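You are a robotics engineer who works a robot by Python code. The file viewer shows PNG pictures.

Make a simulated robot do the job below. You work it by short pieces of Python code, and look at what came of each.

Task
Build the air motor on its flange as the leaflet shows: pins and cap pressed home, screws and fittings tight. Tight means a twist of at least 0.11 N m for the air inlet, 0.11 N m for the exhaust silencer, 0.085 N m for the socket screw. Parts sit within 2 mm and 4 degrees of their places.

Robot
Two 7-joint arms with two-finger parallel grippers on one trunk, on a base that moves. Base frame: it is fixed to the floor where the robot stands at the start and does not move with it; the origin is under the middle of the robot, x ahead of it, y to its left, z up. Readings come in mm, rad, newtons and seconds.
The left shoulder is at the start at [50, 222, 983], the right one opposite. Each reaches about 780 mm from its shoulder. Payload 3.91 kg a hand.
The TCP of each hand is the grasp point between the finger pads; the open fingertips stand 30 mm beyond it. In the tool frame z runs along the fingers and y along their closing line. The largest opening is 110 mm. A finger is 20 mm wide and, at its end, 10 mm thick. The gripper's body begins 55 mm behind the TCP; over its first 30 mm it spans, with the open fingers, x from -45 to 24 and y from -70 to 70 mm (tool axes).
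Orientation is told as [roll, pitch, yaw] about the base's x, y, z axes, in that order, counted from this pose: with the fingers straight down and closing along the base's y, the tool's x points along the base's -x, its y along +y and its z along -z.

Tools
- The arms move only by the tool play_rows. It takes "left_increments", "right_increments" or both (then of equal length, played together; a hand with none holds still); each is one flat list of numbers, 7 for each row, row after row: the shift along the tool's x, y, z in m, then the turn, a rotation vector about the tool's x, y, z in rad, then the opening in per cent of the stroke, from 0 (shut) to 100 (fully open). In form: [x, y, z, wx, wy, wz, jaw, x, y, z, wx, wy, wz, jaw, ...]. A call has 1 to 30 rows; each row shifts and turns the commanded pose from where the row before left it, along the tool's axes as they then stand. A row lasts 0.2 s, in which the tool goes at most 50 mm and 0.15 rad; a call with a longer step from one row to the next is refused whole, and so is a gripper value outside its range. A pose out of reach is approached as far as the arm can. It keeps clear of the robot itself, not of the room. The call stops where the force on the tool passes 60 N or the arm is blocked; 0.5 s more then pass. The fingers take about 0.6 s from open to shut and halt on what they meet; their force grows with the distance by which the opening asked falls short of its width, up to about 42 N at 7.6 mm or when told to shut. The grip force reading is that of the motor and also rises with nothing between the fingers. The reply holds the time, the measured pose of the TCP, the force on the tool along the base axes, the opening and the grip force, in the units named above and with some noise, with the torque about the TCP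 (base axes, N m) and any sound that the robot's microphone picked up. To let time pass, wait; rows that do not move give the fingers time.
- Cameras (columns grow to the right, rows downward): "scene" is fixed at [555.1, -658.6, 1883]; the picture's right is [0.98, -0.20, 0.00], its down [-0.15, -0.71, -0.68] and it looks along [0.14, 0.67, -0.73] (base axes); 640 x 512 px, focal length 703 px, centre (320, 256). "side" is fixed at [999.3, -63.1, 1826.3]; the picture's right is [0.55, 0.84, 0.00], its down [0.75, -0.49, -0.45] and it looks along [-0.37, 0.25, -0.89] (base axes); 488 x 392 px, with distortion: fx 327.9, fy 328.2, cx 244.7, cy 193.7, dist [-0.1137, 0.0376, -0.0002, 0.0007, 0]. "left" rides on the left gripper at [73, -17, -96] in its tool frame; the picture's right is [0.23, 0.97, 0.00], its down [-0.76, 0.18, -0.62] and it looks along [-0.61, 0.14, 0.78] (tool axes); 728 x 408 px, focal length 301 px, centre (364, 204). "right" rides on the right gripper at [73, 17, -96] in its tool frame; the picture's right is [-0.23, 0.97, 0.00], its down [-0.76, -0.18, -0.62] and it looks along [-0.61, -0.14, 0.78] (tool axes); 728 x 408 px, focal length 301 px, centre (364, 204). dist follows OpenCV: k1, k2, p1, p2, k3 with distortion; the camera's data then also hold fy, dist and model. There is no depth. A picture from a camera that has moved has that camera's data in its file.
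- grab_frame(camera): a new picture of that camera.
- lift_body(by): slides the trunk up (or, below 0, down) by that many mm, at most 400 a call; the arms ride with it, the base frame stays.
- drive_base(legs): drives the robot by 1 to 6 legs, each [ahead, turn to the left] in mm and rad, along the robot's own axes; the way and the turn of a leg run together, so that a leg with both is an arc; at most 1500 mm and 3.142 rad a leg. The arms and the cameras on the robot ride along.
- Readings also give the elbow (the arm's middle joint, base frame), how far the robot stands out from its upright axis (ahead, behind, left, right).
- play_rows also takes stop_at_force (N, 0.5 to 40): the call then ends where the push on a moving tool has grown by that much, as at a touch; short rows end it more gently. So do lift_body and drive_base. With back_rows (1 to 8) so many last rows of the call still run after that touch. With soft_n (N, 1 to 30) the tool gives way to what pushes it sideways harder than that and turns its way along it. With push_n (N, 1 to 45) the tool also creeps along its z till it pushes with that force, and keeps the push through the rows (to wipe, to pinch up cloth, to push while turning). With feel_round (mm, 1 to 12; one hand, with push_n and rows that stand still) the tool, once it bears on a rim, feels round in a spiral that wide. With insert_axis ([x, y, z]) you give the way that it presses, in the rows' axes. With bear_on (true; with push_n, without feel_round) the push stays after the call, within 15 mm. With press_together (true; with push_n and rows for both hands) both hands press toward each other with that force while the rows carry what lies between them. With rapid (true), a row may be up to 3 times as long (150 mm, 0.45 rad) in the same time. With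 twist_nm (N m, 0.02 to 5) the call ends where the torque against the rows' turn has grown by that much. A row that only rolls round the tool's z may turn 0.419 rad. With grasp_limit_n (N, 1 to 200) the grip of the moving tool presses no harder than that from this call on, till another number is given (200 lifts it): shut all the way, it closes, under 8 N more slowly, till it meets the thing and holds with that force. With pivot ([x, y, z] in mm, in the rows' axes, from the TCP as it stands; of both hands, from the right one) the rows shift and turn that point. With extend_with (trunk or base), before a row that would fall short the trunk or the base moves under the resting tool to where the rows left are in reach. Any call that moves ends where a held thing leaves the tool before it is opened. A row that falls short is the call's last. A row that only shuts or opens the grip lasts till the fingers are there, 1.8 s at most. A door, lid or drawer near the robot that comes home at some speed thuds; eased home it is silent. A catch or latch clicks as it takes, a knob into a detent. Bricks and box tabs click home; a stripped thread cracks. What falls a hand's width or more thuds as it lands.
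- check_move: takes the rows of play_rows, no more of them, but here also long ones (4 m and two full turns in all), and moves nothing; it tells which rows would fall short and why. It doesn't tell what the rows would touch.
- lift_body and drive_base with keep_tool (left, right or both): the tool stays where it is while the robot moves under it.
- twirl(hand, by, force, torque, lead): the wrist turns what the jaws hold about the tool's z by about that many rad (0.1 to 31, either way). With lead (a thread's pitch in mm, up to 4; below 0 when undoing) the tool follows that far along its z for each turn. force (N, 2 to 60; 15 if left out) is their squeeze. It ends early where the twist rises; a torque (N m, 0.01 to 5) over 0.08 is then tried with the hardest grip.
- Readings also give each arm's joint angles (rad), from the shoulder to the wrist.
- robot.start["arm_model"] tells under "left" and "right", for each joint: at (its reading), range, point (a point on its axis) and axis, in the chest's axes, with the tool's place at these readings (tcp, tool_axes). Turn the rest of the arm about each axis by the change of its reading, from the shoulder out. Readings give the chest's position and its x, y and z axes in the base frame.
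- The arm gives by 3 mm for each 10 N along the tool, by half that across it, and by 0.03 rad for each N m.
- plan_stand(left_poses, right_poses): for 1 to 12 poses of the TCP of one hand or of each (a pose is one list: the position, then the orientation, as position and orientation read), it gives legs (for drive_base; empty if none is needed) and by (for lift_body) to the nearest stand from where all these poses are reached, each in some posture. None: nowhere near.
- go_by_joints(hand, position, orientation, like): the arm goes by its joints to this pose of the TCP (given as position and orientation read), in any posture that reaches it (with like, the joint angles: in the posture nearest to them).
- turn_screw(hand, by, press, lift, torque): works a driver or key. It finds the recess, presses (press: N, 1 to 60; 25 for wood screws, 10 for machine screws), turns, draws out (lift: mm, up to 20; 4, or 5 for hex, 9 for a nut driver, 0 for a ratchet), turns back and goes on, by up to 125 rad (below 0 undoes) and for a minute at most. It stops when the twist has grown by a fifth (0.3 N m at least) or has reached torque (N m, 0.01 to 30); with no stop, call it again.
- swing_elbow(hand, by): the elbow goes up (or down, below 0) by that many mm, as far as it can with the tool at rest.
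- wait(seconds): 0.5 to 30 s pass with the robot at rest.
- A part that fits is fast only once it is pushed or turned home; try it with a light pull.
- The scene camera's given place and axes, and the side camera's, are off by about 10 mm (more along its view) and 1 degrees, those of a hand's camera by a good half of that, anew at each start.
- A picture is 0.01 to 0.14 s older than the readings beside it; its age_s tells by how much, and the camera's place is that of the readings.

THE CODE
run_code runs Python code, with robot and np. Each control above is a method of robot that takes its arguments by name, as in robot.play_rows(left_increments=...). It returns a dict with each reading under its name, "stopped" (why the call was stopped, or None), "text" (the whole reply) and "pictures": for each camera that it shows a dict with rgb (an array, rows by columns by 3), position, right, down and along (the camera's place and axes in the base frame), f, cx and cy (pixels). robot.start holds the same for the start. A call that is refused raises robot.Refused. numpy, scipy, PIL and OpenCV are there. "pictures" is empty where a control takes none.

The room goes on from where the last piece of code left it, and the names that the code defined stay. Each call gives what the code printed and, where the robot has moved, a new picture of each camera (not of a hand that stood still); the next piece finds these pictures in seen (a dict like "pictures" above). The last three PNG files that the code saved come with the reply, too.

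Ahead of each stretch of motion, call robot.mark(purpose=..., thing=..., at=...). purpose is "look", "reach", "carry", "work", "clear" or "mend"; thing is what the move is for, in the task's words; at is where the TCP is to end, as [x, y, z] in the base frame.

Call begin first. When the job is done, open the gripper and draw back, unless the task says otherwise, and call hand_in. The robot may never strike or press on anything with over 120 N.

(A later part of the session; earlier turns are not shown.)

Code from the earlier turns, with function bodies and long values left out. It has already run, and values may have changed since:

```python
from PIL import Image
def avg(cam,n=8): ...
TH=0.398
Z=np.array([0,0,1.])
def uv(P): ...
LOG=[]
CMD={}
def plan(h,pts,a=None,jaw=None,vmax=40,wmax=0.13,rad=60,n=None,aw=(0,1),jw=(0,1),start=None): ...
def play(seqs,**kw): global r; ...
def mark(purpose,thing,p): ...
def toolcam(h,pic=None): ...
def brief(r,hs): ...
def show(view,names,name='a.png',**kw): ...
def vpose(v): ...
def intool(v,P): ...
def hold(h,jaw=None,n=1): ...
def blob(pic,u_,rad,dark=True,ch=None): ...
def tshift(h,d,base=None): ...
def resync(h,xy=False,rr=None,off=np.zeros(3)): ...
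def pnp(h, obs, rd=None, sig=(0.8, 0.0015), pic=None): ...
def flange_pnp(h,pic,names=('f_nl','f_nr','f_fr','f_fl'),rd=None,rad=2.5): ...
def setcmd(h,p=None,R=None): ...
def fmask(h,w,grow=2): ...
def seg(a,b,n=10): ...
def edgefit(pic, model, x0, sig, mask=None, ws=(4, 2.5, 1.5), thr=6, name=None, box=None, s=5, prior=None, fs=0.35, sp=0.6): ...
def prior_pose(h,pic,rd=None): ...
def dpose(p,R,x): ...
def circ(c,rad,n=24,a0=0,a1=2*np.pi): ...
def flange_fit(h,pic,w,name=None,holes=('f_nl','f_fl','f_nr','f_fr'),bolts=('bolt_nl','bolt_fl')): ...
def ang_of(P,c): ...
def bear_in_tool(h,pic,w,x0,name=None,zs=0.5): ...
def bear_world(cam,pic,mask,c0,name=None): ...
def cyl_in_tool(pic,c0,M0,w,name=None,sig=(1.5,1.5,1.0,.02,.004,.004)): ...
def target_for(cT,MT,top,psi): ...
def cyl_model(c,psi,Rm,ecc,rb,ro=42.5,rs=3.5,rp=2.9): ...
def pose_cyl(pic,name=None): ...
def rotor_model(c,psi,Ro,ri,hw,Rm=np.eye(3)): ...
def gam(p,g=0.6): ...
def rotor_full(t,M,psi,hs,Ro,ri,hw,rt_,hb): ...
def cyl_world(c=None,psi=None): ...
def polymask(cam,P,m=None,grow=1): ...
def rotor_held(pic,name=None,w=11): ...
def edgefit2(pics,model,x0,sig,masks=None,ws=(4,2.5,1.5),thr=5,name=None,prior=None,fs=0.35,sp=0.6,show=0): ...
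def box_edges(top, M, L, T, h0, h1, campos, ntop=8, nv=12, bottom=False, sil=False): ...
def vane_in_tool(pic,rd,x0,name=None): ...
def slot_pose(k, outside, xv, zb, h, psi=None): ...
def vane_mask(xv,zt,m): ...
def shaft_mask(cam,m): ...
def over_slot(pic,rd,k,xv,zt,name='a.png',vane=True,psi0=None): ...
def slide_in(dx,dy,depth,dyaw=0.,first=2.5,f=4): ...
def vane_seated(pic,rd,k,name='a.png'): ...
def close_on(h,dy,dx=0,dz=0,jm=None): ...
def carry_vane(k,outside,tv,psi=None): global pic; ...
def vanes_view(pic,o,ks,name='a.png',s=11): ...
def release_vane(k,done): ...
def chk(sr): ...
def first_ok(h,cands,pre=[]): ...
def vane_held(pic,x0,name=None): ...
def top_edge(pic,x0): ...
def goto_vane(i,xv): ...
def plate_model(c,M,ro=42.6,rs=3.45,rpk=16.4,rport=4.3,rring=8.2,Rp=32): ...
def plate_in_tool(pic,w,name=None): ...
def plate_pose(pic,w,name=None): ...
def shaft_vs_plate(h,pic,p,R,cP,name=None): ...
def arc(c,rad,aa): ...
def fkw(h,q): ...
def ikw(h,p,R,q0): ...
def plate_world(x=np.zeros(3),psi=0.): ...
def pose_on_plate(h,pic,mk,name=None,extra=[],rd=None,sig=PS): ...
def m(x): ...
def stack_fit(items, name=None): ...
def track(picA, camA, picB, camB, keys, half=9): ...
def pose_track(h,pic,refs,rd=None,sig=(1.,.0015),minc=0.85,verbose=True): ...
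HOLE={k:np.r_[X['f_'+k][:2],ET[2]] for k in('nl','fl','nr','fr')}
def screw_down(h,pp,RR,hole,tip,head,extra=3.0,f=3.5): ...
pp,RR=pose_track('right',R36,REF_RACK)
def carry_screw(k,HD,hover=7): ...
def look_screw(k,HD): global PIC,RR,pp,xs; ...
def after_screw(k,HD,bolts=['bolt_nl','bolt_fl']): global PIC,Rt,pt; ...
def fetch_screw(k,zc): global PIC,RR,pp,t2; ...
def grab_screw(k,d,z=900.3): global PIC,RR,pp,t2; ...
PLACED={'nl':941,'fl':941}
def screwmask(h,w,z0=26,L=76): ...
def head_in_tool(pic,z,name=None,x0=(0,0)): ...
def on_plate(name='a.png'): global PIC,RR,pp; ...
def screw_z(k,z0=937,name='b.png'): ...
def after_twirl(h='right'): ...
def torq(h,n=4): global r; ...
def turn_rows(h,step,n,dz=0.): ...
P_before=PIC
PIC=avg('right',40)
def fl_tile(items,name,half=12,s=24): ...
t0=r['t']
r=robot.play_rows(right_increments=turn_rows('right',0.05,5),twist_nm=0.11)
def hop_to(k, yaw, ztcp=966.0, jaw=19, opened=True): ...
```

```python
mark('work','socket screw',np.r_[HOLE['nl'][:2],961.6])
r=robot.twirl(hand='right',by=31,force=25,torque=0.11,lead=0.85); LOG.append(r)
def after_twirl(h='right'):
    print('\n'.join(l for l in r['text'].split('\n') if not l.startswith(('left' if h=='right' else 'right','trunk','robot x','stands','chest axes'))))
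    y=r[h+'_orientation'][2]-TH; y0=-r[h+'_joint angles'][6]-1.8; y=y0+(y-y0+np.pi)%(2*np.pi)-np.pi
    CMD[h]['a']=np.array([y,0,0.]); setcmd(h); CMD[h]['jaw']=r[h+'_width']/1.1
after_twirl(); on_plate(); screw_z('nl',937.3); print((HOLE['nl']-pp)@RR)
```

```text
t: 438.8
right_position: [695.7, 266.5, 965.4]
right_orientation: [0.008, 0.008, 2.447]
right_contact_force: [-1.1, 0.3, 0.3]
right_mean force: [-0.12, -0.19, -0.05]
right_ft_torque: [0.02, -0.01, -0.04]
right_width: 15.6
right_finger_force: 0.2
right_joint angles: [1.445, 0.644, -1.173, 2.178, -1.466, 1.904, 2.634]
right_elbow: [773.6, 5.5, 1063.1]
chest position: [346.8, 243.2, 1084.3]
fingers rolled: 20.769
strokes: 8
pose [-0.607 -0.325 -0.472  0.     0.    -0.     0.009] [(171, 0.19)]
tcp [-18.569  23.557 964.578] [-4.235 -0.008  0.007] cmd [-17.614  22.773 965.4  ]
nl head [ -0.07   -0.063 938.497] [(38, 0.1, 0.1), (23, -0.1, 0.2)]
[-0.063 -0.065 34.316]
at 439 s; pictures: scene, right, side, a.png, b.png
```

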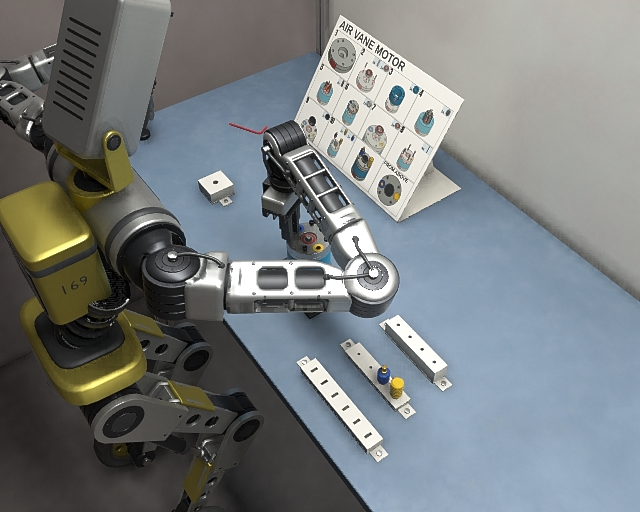

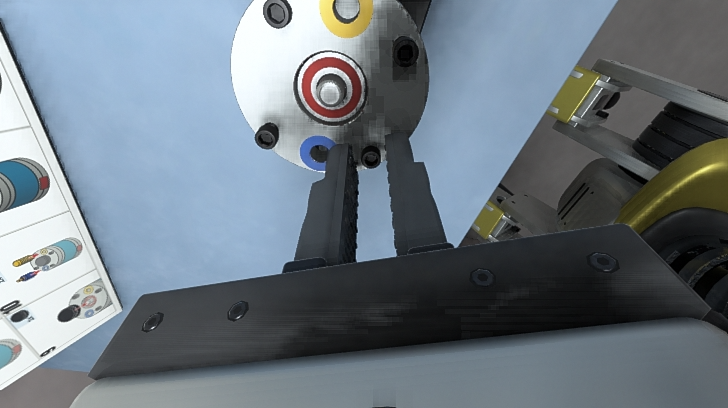

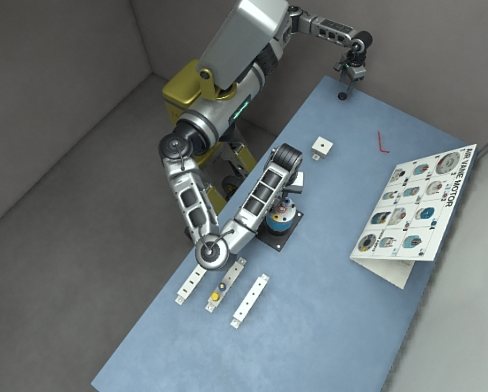

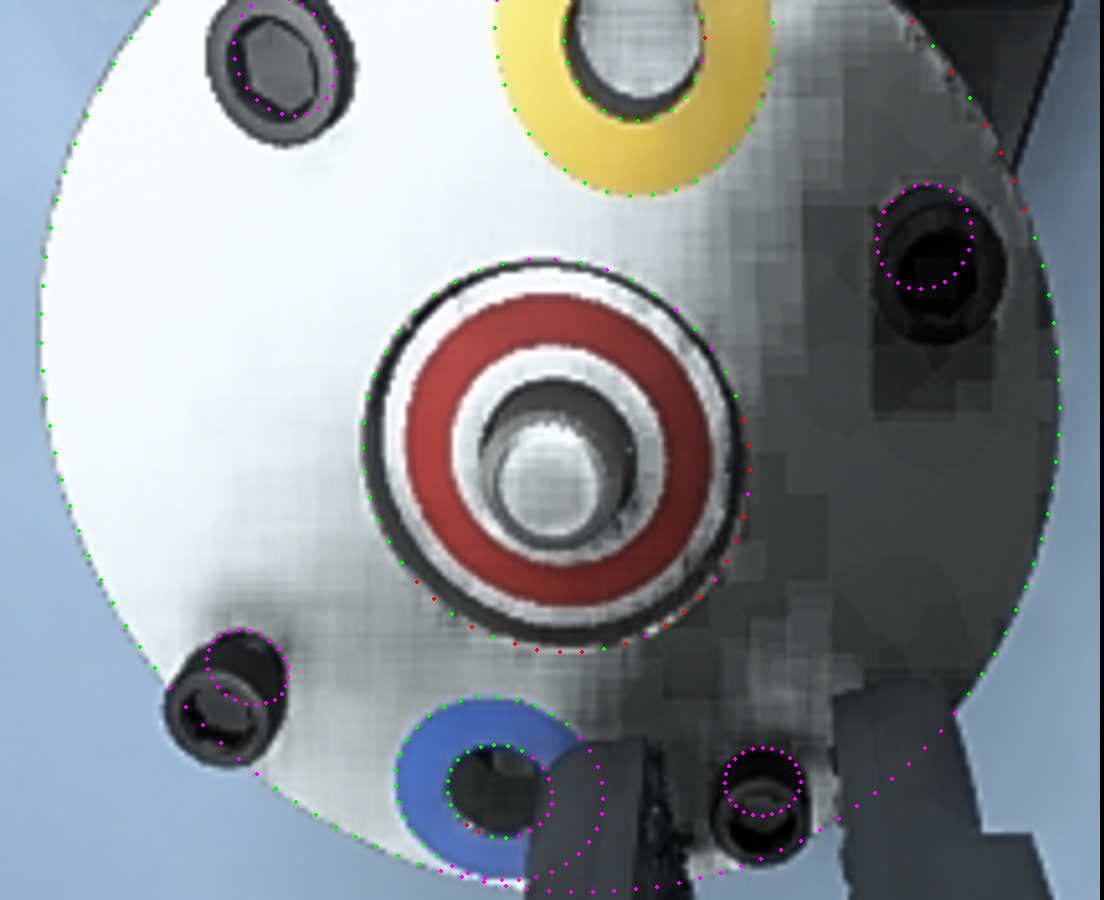

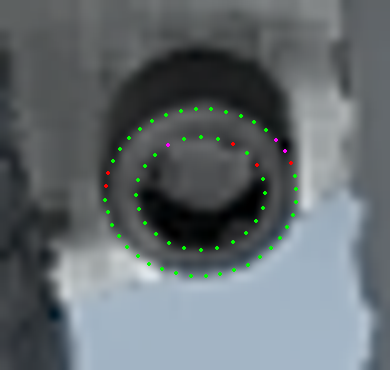

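```python
mark('work','socket screw',np.r_[HOLE['nl'][:2],962])
r=robot.twirl(hand='right',by=20,force=25,torque=0.11,lead=1.25); LOG.append(r)
after_twirl(); on_plate(); screw_z('nl',936.3); print((HOLE['nl']-pp)@RR)
```

```text
t: 486.5
right_position: [694.2, 265.4, 964.3]
right_orientation: [-0.003, -0.021, -0.965]
right_contact_force: [0.0, 0.4, -0.7]
right_mean force: [-0.01, 0.15, -0.15]
right_ft_torque: [0.01, -0.01, -0.01]
right_width: 14.5
right_finger_force: 0.1
right_joint angles: [1.36, 0.604, -1.082, 2.178, -1.506, 1.991, -0.229]
right_elbow: [773.5, 16.1, 1040.3]
chest position: [346.8, 243.2, 1084.3]
fingers rolled: 10.385
strokes: 6
stopped: the twist at the wrist rose to the torque asked for
pose [-0.101  0.725 -0.167  0.     0.    -0.     0.003] [(113, 0.19)]
tcp [-18.888  23.71  964.077] [-1.362  0.021 -0.003] cmd [-19.423  22.34  964.3  ]
nl head [ -0.124  -0.05  935.582] [(38, 0.0, 0.15), (22, -0.01, 0.19)]
[ 0.237  0.265 33.815]
at 487 s; pictures: scene, right, side, a.png, b.png
```

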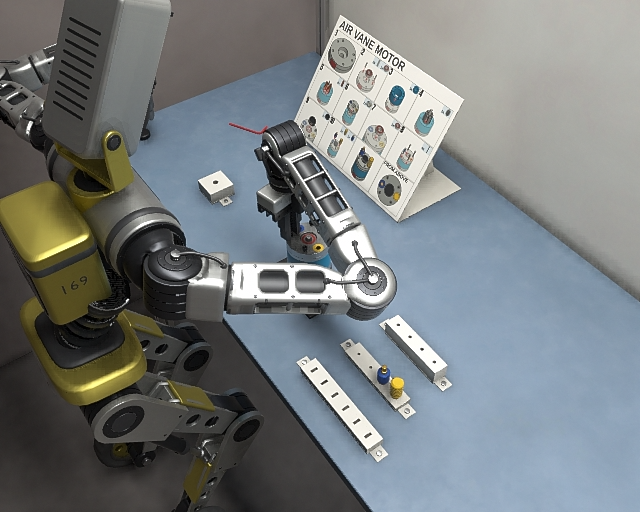

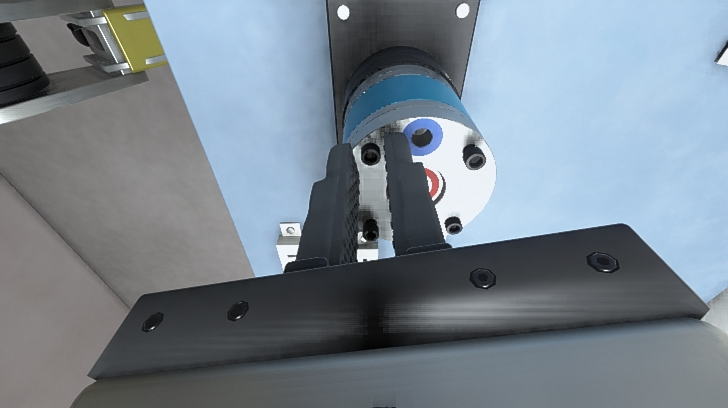

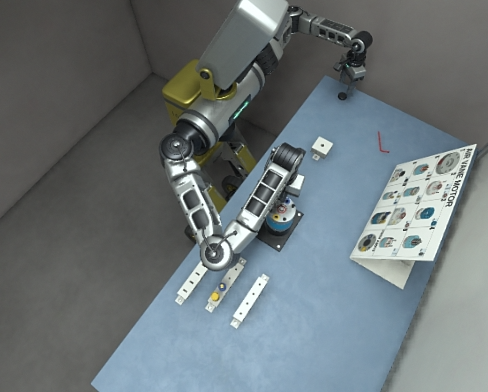

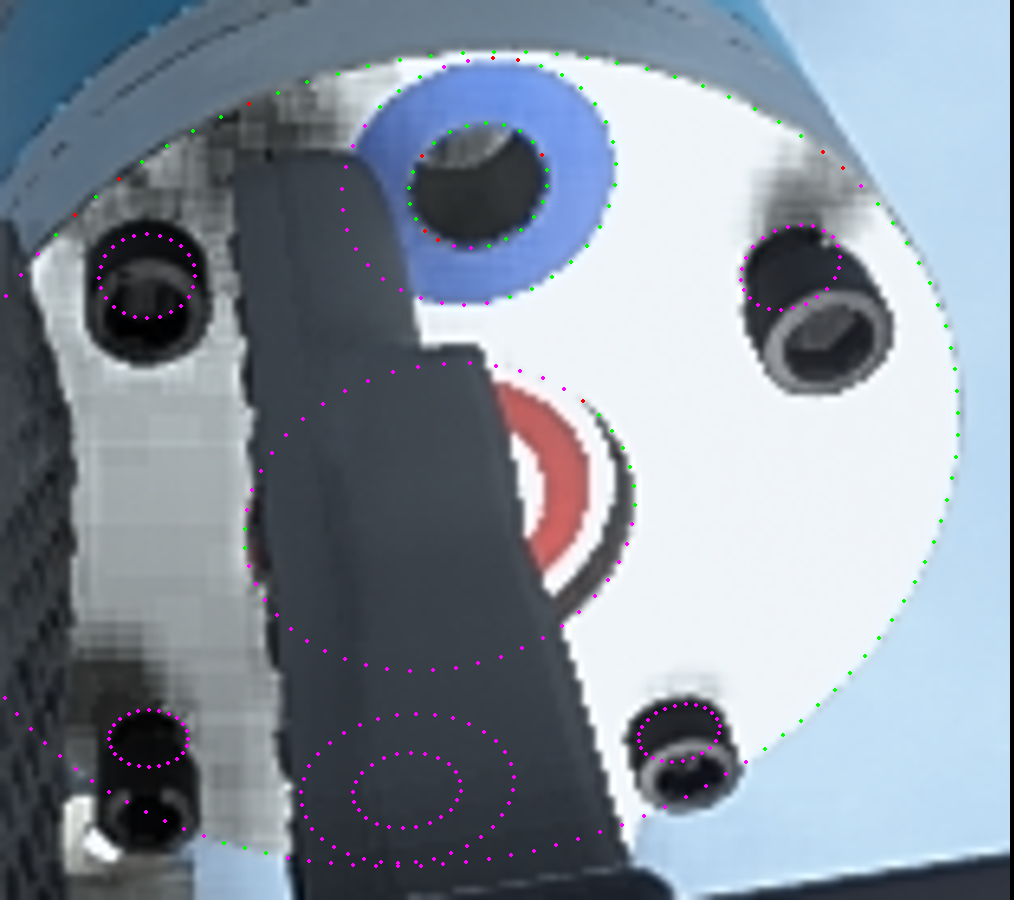

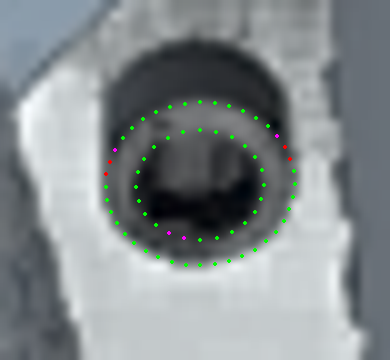

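```python
PLACED['nl']=936.5
hop_to('fl',-1.36,ztcp=965.5)
```

```text
path a 7
[[-19.4, 22.3, 969.3, -1.4], [-13.2, 22.3, 980.9, -1.4], [4.7, 22.0, 981.2, -1.4], [22.6, 21.8, 981.2, -1.4], [30.2, 21.7, 970.7, -1.4], [30.2, 21.7, 965.7, -1.4], [30.2, 21.7, 965.7, -1.4]]
right t 488.4 uvz [ 31.6  22.  965.3] meas-cmd [ 1.5  0.3 -0.4] ang [ 0.001  0.006 -0.001] F [0.5, 0.5, 0.6] T [0.01, 0.01, 0.02] w 20.5 g 0.0 q [1.593, 0.651, -1.356, 1.993, -1.459, 1.775, -0.419] chz 1086.6
pose [-0.849  0.478  0.077  0.     0.    -0.     0.008] [(126, 0.11)]
tcp [ 30.774  23.736 965.22 ] [-1.36   0.005 -0.001] cmd [ 30.157  21.694 965.723]
hole in tool [-0.457 -0.171 34.96 ]
fl head [ -0.162  -0.057 940.655] [(36, 0.01, 0.1), (24, 0.19, 0.19)]
at 488 s; pictures: scene, right, side, a.png, b.png
```

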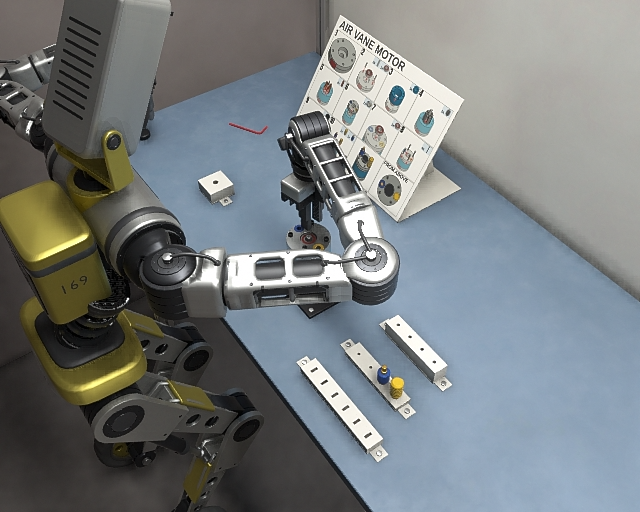

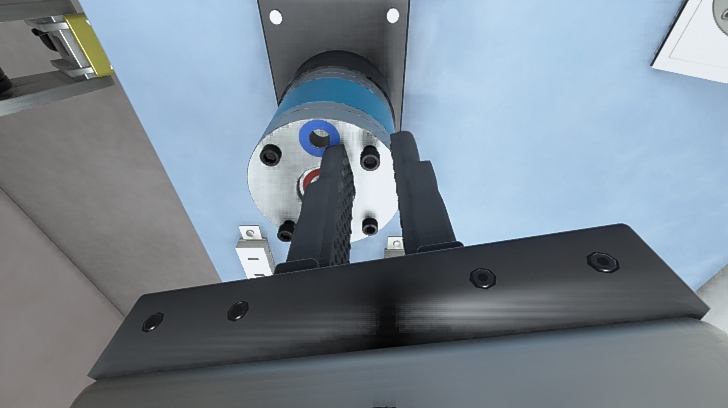

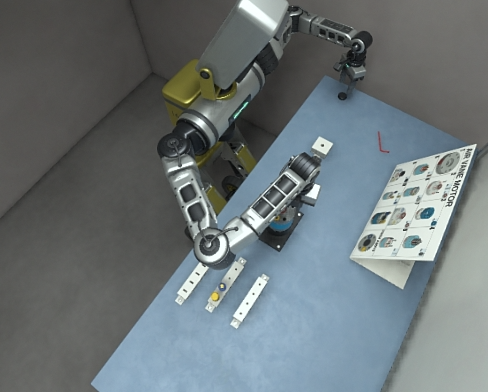

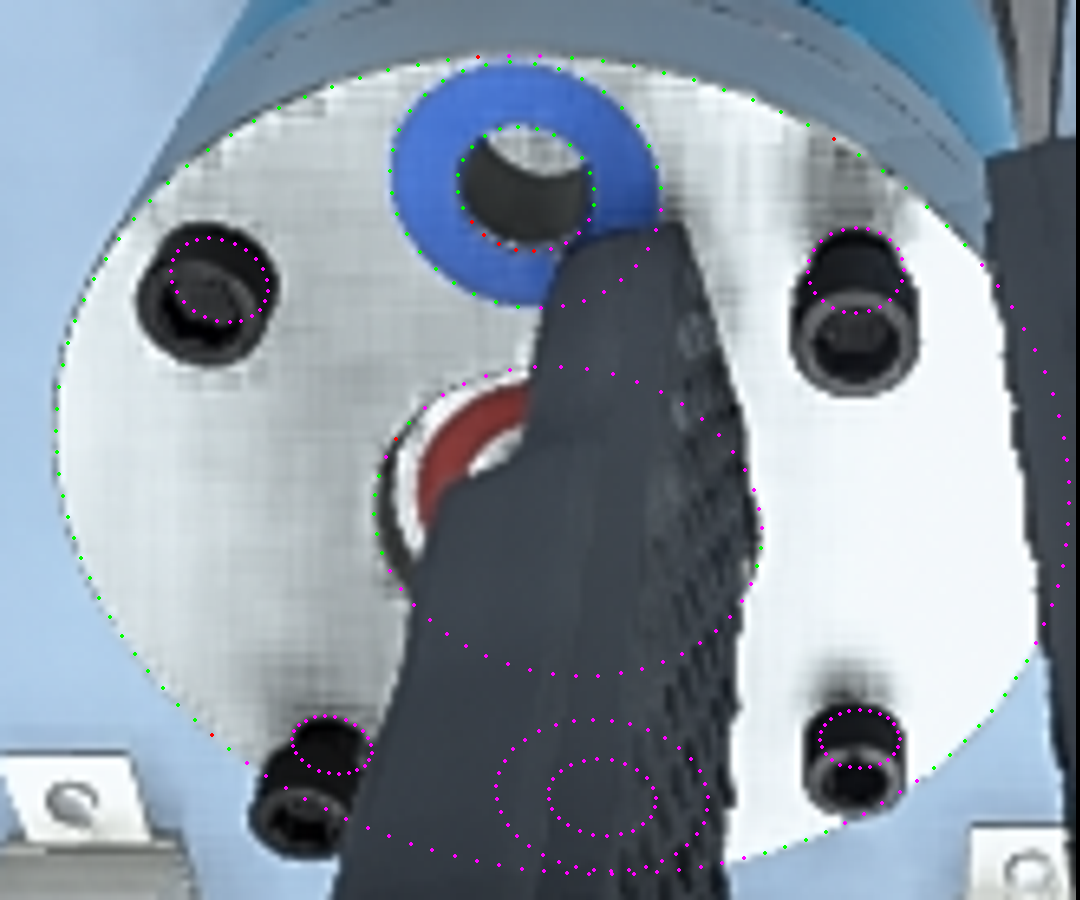

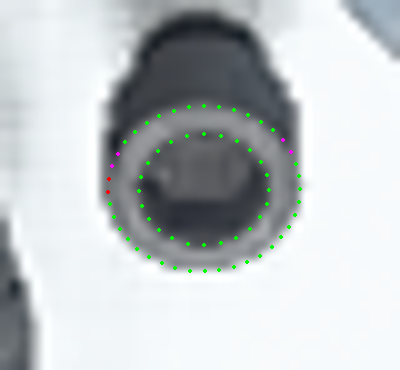

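```python
mark('work','socket screw',np.r_[HOLE['fl'][:2],962])
r=robot.twirl(hand='right',by=31,force=25,torque=0.11,lead=1.0); LOG.append(r)
after_twirl(); on_plate(); screw_z('fl',937.5); print((HOLE['fl']-pp)@RR)
```

```text
t: 552.8
right_position: [739.9, 284.4, 964.3]
right_orientation: [-0.009, -0.002, 2.165]
right_contact_force: [-0.3, 0.3, 0.6]
right_mean force: [-0.17, -0.02, 0.03]
right_ft_torque: [-0.02, 0.03, -0.03]
right_width: 16.7
right_finger_force: 0.1
right_joint angles: [1.435, 0.621, -1.18, 2.009, -1.552, 1.895, 2.751]
right_elbow: [776.7, 12.3, 1060.5]
chest position: [348.0, 243.7, 1086.6]
fingers rolled: 21.991
strokes: 8
pose [-0.481 -0.268  0.085  0.     0.    -0.     0.006] [(171, 0.2)]
tcp [ 30.232  23.284 962.822] [-4.516  0.001 -0.01 ] cmd [ 30.069  22.143 964.3  ]
fl head [ -0.112  -0.05  938.199] [(36, 0.05, 0.19), (20, -0.01, 0.25)]
[ 0.339 -0.086 32.56 ]
at 553 s; pictures: scene, right, side, a.png, b.png
```

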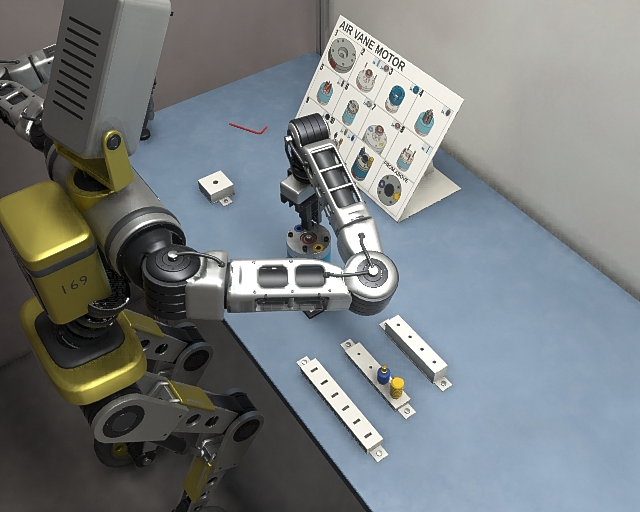

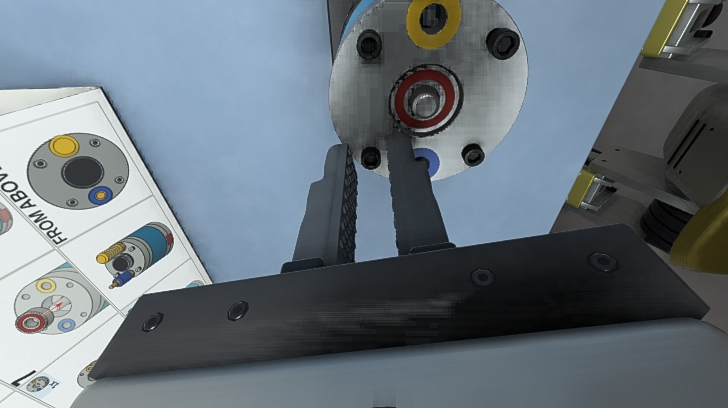

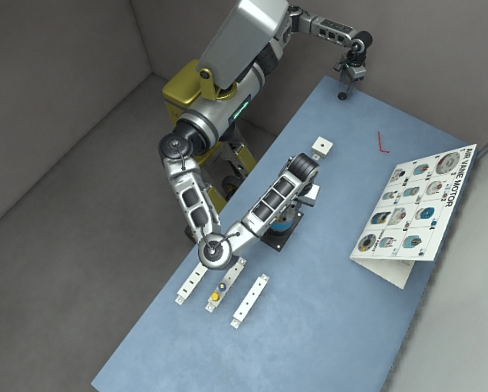

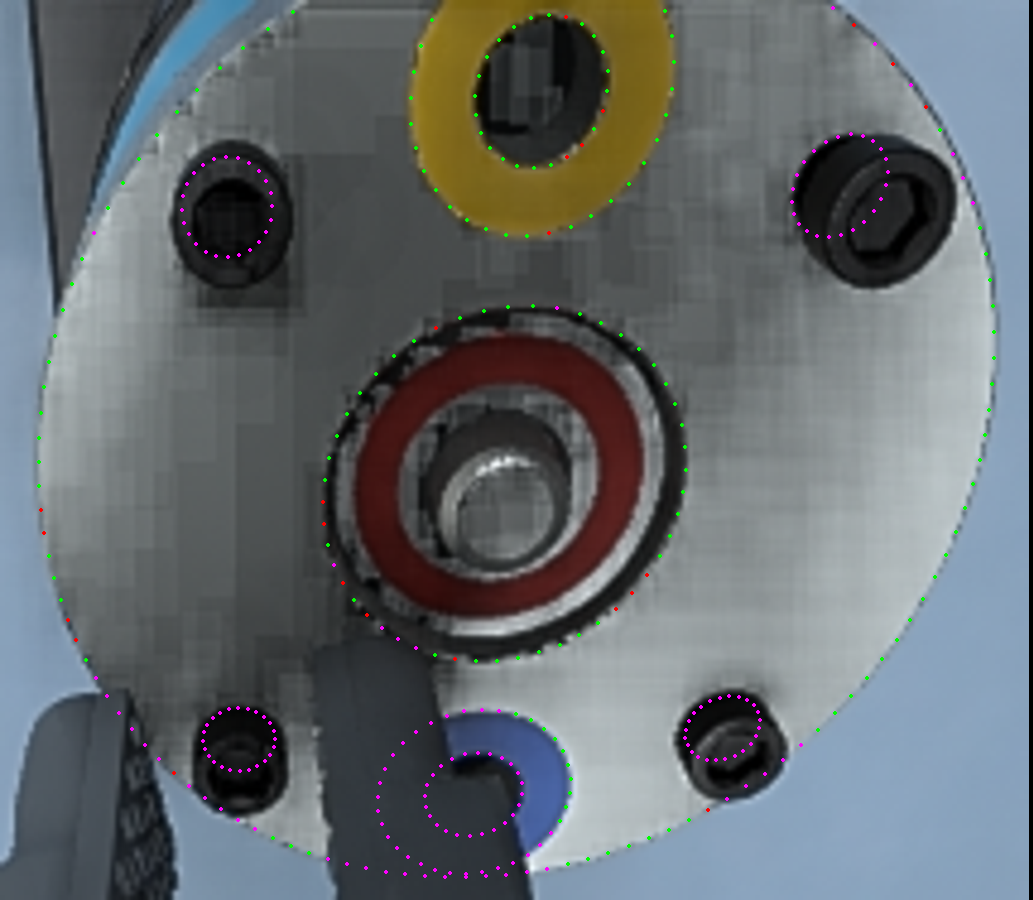

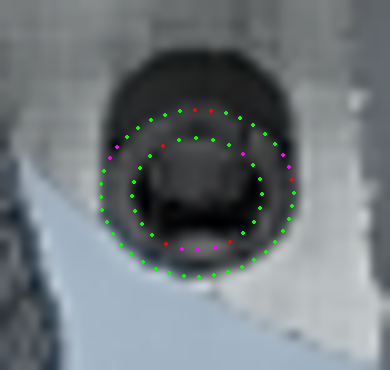

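```python
mark('work','socket screw',np.r_[HOLE['fl'][:2],961.8])
r=robot.twirl(hand='right',by=16,force=25,torque=0.11,lead=0.9); LOG.append(r)
after_twirl(); on_plate(); screw_z('fl',936.3); print((HOLE['fl']-pp)@RR)
```

```text
t: 617.5
right_position: [739.7, 285.5, 962.0]
right_orientation: [0.008, 0.006, -1.007]
right_contact_force: [0.6, 0.5, -0.9]
right_mean force: [-0.08, 0.04, -0.12]
right_ft_torque: [0.01, -0.05, 0.01]
right_width: 16.1
right_finger_force: 0.0
right_joint angles: [1.396, 0.611, -1.14, 2.007, -1.569, 1.922, -0.365]
right_elbow: [772.4, 16.8, 1049.7]
chest position: [348.0, 243.7, 1086.6]
fingers rolled: 12.462
strokes: 8
stopped: the twist at the wrist rose to the torque asked for
pose [-0.158  0.498 -0.015  0.     0.    -0.     0.007] [(116, 0.11)]
tcp [ 30.205  23.723 961.25 ] [-1.406 -0.006  0.007] cmd [ 30.311  23.235 962.   ]
fl head [ -0.152  -0.044 935.637] [(37, 0.1, 0.1), (22, 0.05, 0.1)]
[-0.906  0.156 30.984]
at 617 s; pictures: scene, right, side, a.png, b.png
```

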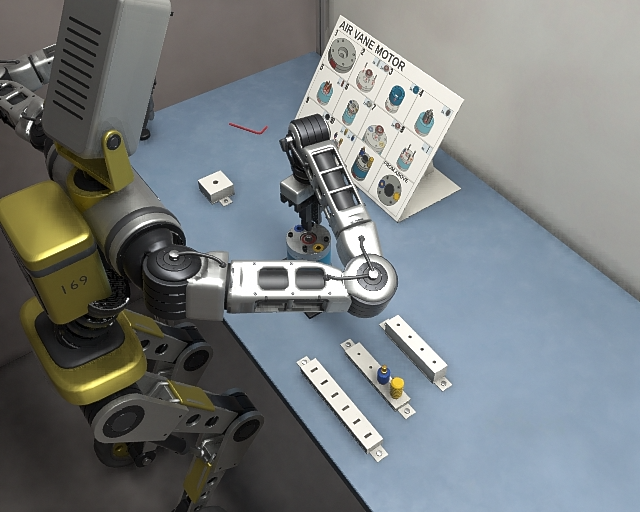

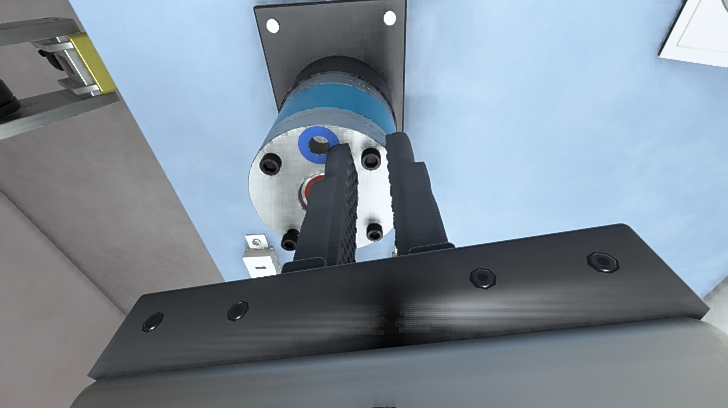

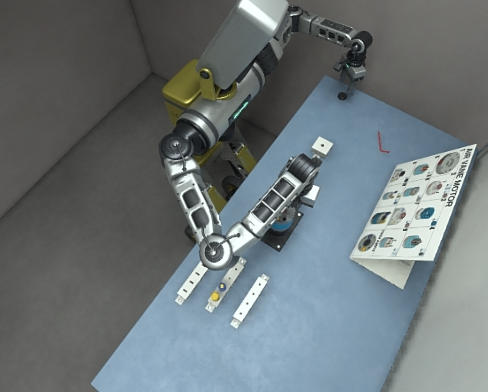

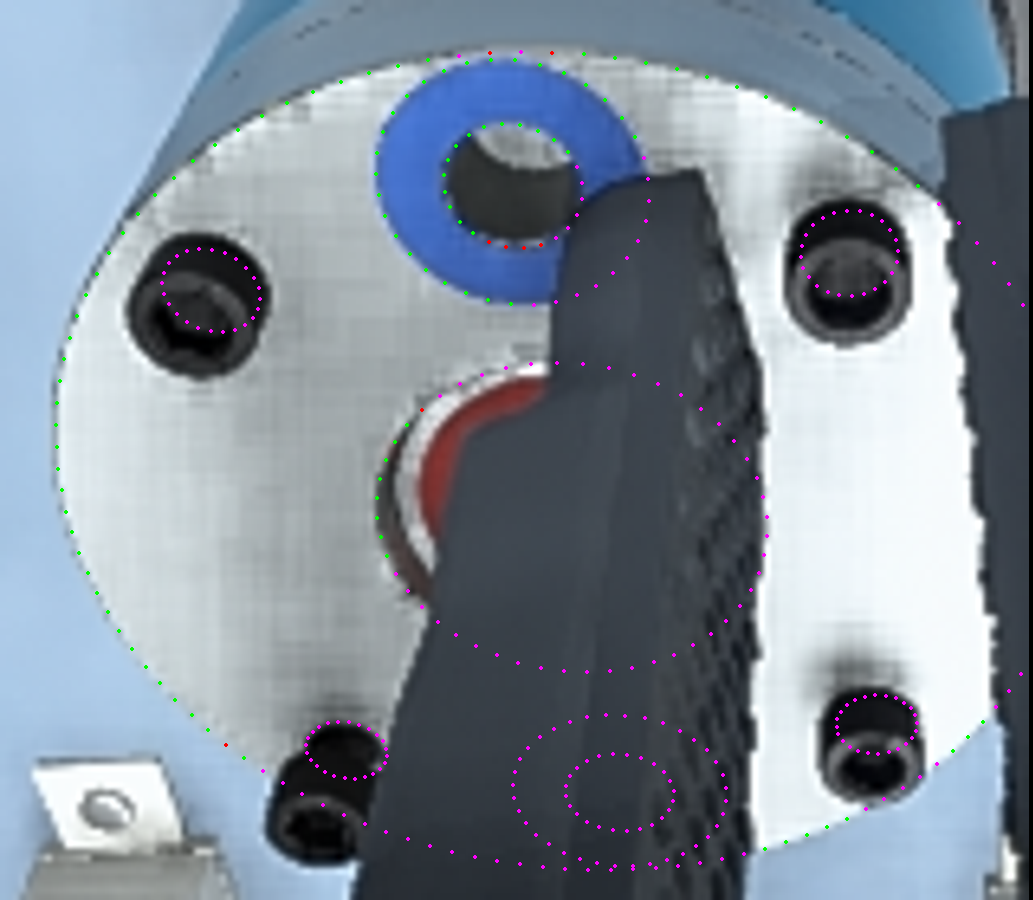

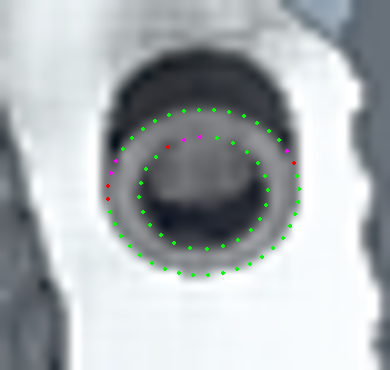

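```python
PLACED['fl']=936.5
hop_to('nr',-1.4,ztcp=965.8)
```

```text
path a 9
[[30.3, 23.2, 965.6, -1.4], [29.9, 22.9, 976.5, -1.4], [19.7, 12.4, 981.7, -1.4], [7.4, -0.0, 981.7, -1.4], [-4.9, -12.5, 981.7, -1.4], [-16.6, -24.3, 980.2, -1.4], [-18.8, -26.5, 970.2, -1.4], [-18.8, -26.5, 966.5, -1.4], [-18.8, -26.5, 966.5, -1.4]]
right t 619.5 uvz [-19.5 -27.6 967.3] meas-cmd [-0.7 -1.1  0.8] ang [ 0.003 -0.002  0.   ] F [0.1, 0.3, 0.8] T [0.0, -0.01, 0.0] w 20.3 g 0.0 q [1.614, 0.885, -1.344, 2.239, -1.384, 1.754, -0.363] chz 1086.1
pose [-0.486  0.772 -0.312  0.     0.    -0.     0.005] [(177, 0.12)]
tcp [-19.353 -26.465 965.886] [-1.397 -0.003 -0.001] cmd [-18.778 -26.503 966.55 ]
hole in tool [ 0.259  0.567 35.623]
nr head [ -0.19   -0.067 940.908] [(36, 0.01, 0.19), (24, 0.19, 0.19)]
at 620 s; pictures: scene, right, side, a.png, b.png
```

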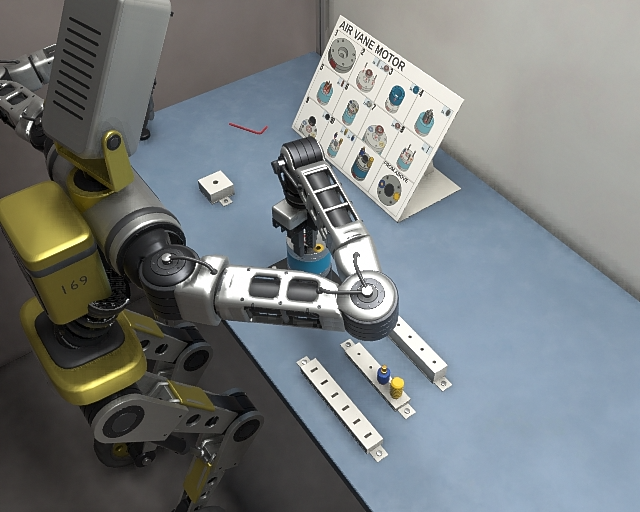

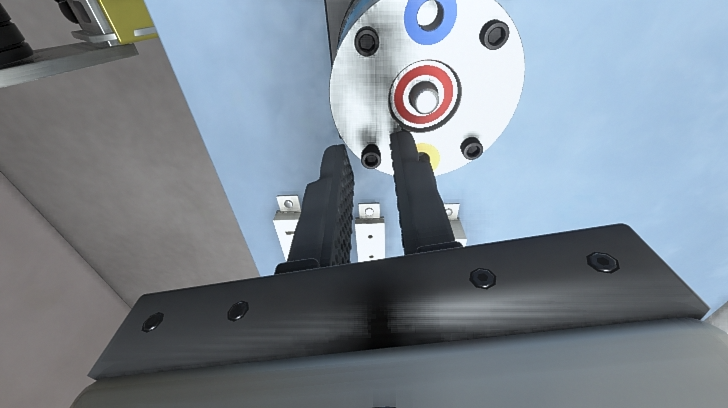

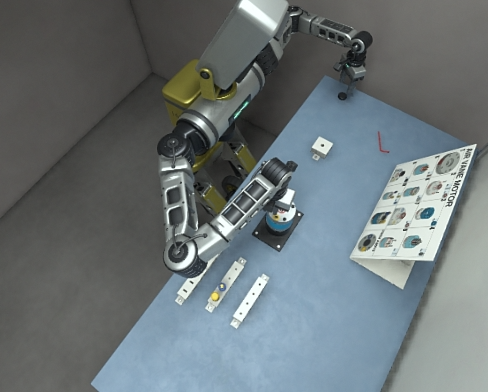

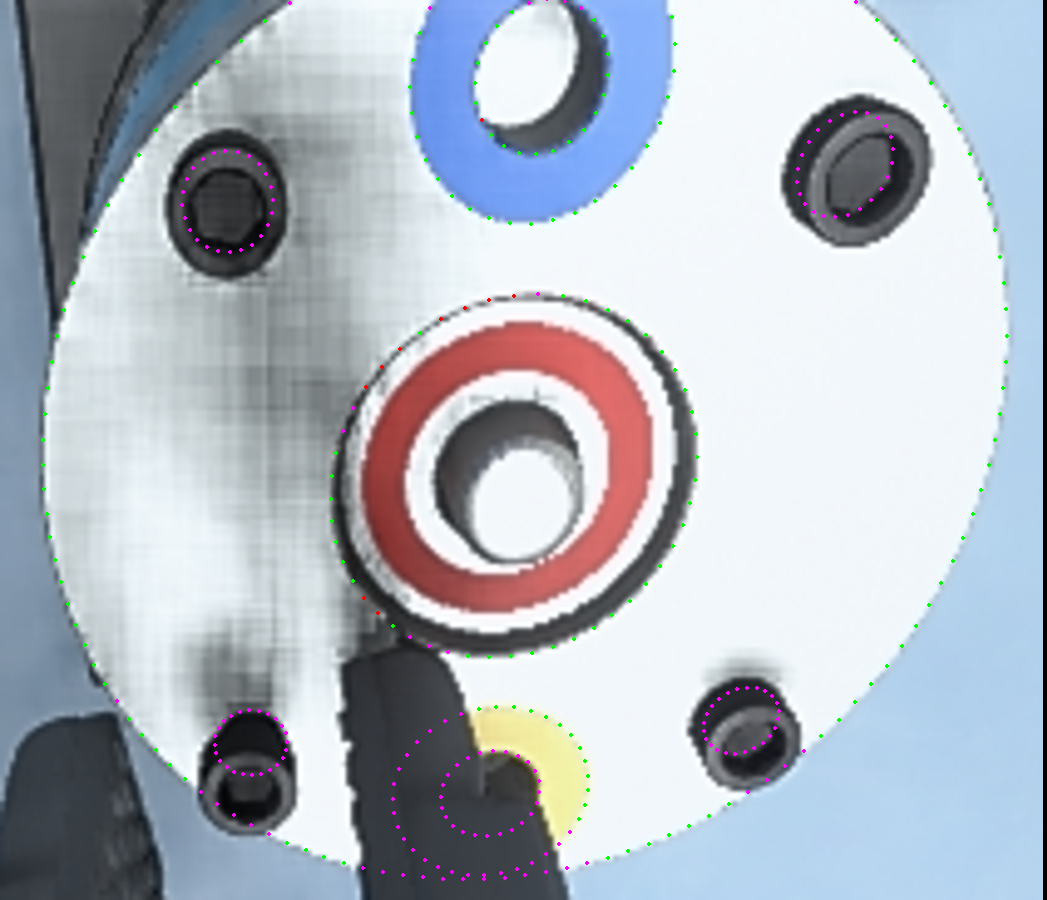

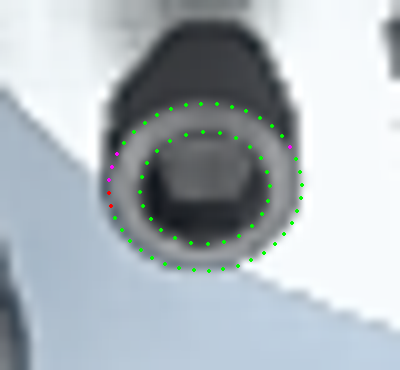

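```python
mark('work','socket screw',np.r_[HOLE['nr'][:2],962.5])
r=robot.twirl(hand='right',by=31,force=25,torque=0.11,lead=1.0); LOG.append(r)
after_twirl(); on_plate(); screw_z('nr',937.5); print((HOLE['nr']-pp)@RR)
```

```text
t: 683.9
right_position: [714.9, 219.9, 962.7]
right_orientation: [-0.002, -0.006, 2.302]
right_contact_force: [-0.2, 0.1, 0.2]
right_mean force: [-0.14, 0.14, 0.28]
right_ft_torque: [0.01, 0.0, 0.0]
right_width: 15.7
right_finger_force: 0.2
right_joint angles: [1.337, 0.817, -1.042, 2.241, -1.471, 1.941, 2.648]
right_elbow: [754.9, -47.1, 1047.5]
chest position: [348.0, 243.7, 1086.1]
fingers rolled: 21.817
strokes: 8
pose [-0.815  0.99   0.728  0.     0.    -0.     0.007] [(139, 0.12)]
tcp [-19.108 -26.188 963.308] [-4.38   0.007 -0.001] cmd [-17.976 -27.626 962.7  ]
nr head [ -0.136  -0.088 937.956] [(37, 0.12, 0.19), (17, -0.11, 0.31)]
[ 0.135 -0.223 33.045]
at 684 s; pictures: scene, right, side, a.png, b.png
```

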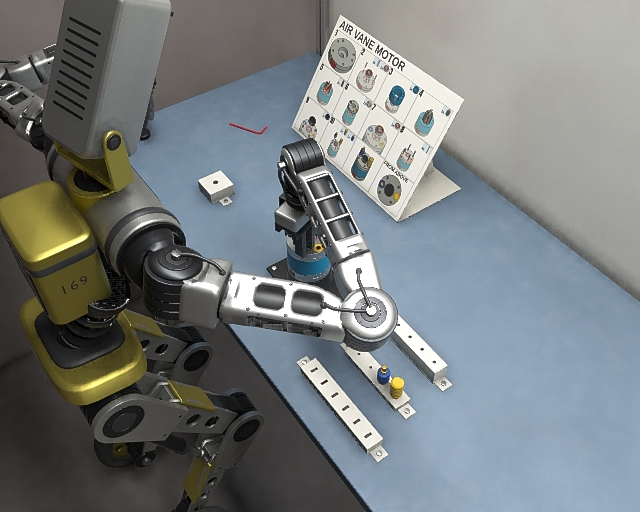

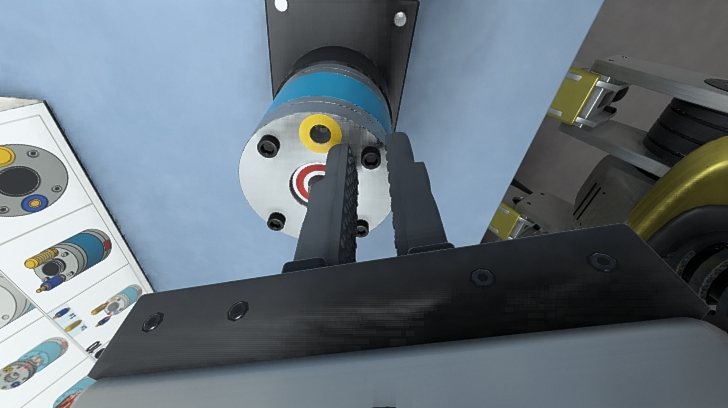

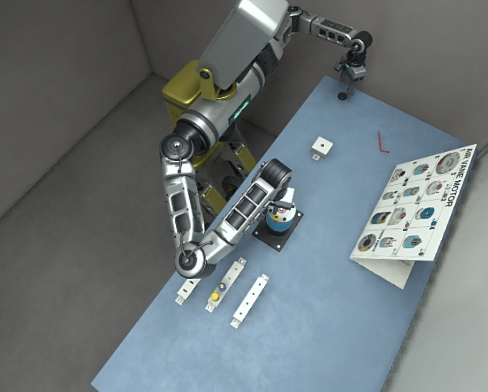

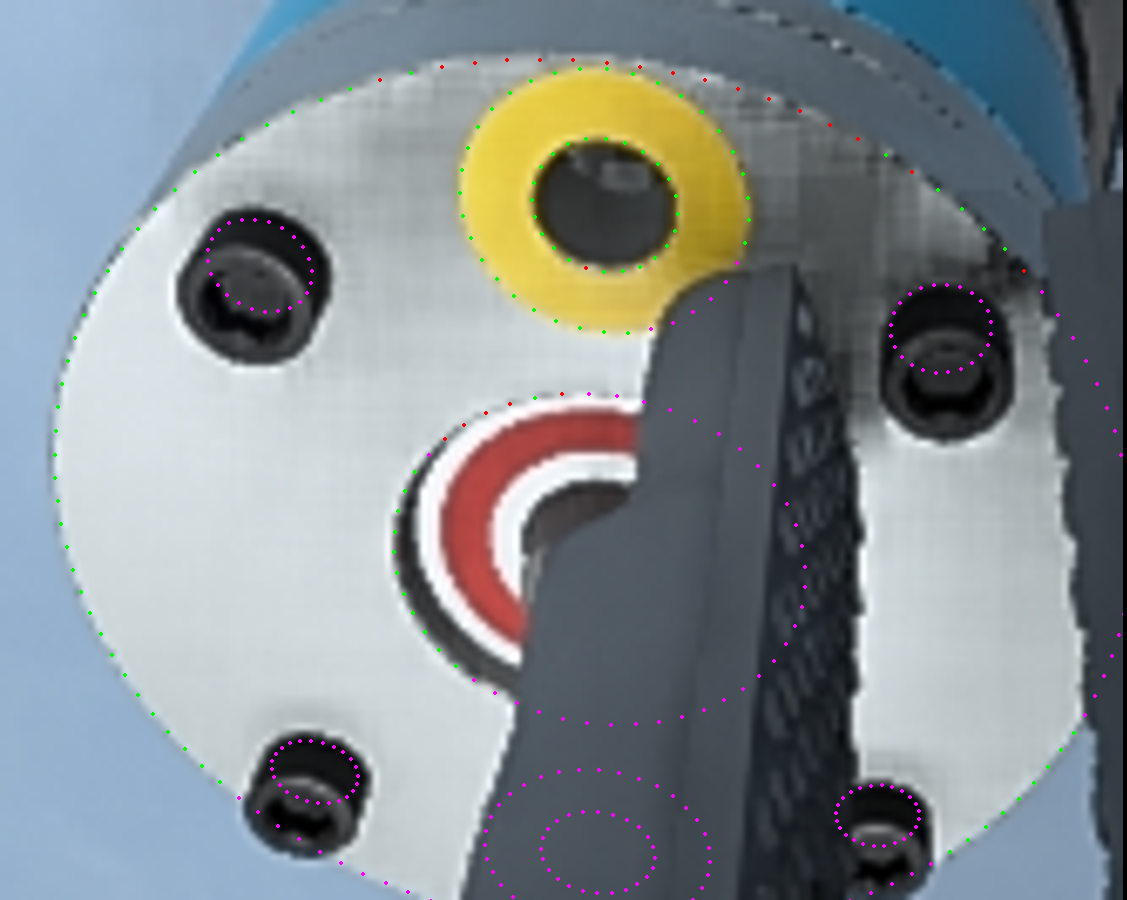

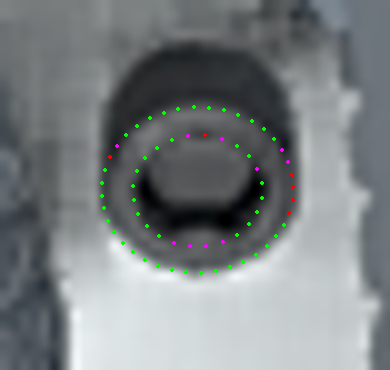

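```python
mark('work','socket screw',np.r_[HOLE['nr'][:2],962])
r=robot.twirl(hand='right',by=16,force=25,torque=0.11,lead=0.85); LOG.append(r)
after_twirl(); on_plate(); screw_z('nr',936.3); print((HOLE['nr']-pp)@RR)
```

```text
t: 731.6
right_position: [714.9, 220.2, 962.6]
right_orientation: [-0.008, 0.011, -0.999]
right_contact_force: [-0.3, -0.1, -0.4]
right_mean force: [0.37, 0.06, 0.03]
right_ft_torque: [-0.03, -0.03, 0.01]
right_width: 16.9
right_finger_force: 0.1
right_joint angles: [1.239, 0.77, -0.93, 2.234, -1.501, 2.025, -0.332]
right_elbow: [757.5, -34.9, 1025.5]
chest position: [348.0, 243.7, 1086.1]
fingers rolled: 9.931
strokes: 6
stopped: the twist at the wrist rose to the torque asked for
pose [-0.934  0.79   0.349  0.     0.     0.     0.003] [(176, 0.19)]
tcp [-19.028 -25.907 963.174] [-1.396 -0.011 -0.009] cmd [-17.859 -27.349 962.6  ]
nr head [ -0.208  -0.072 935.913] [(36, 0.09, 0.19), (24, 0.09, 0.15)]
[-0.481  0.405 32.905]
at 732 s; pictures: scene, right, side, a.png, b.png
```

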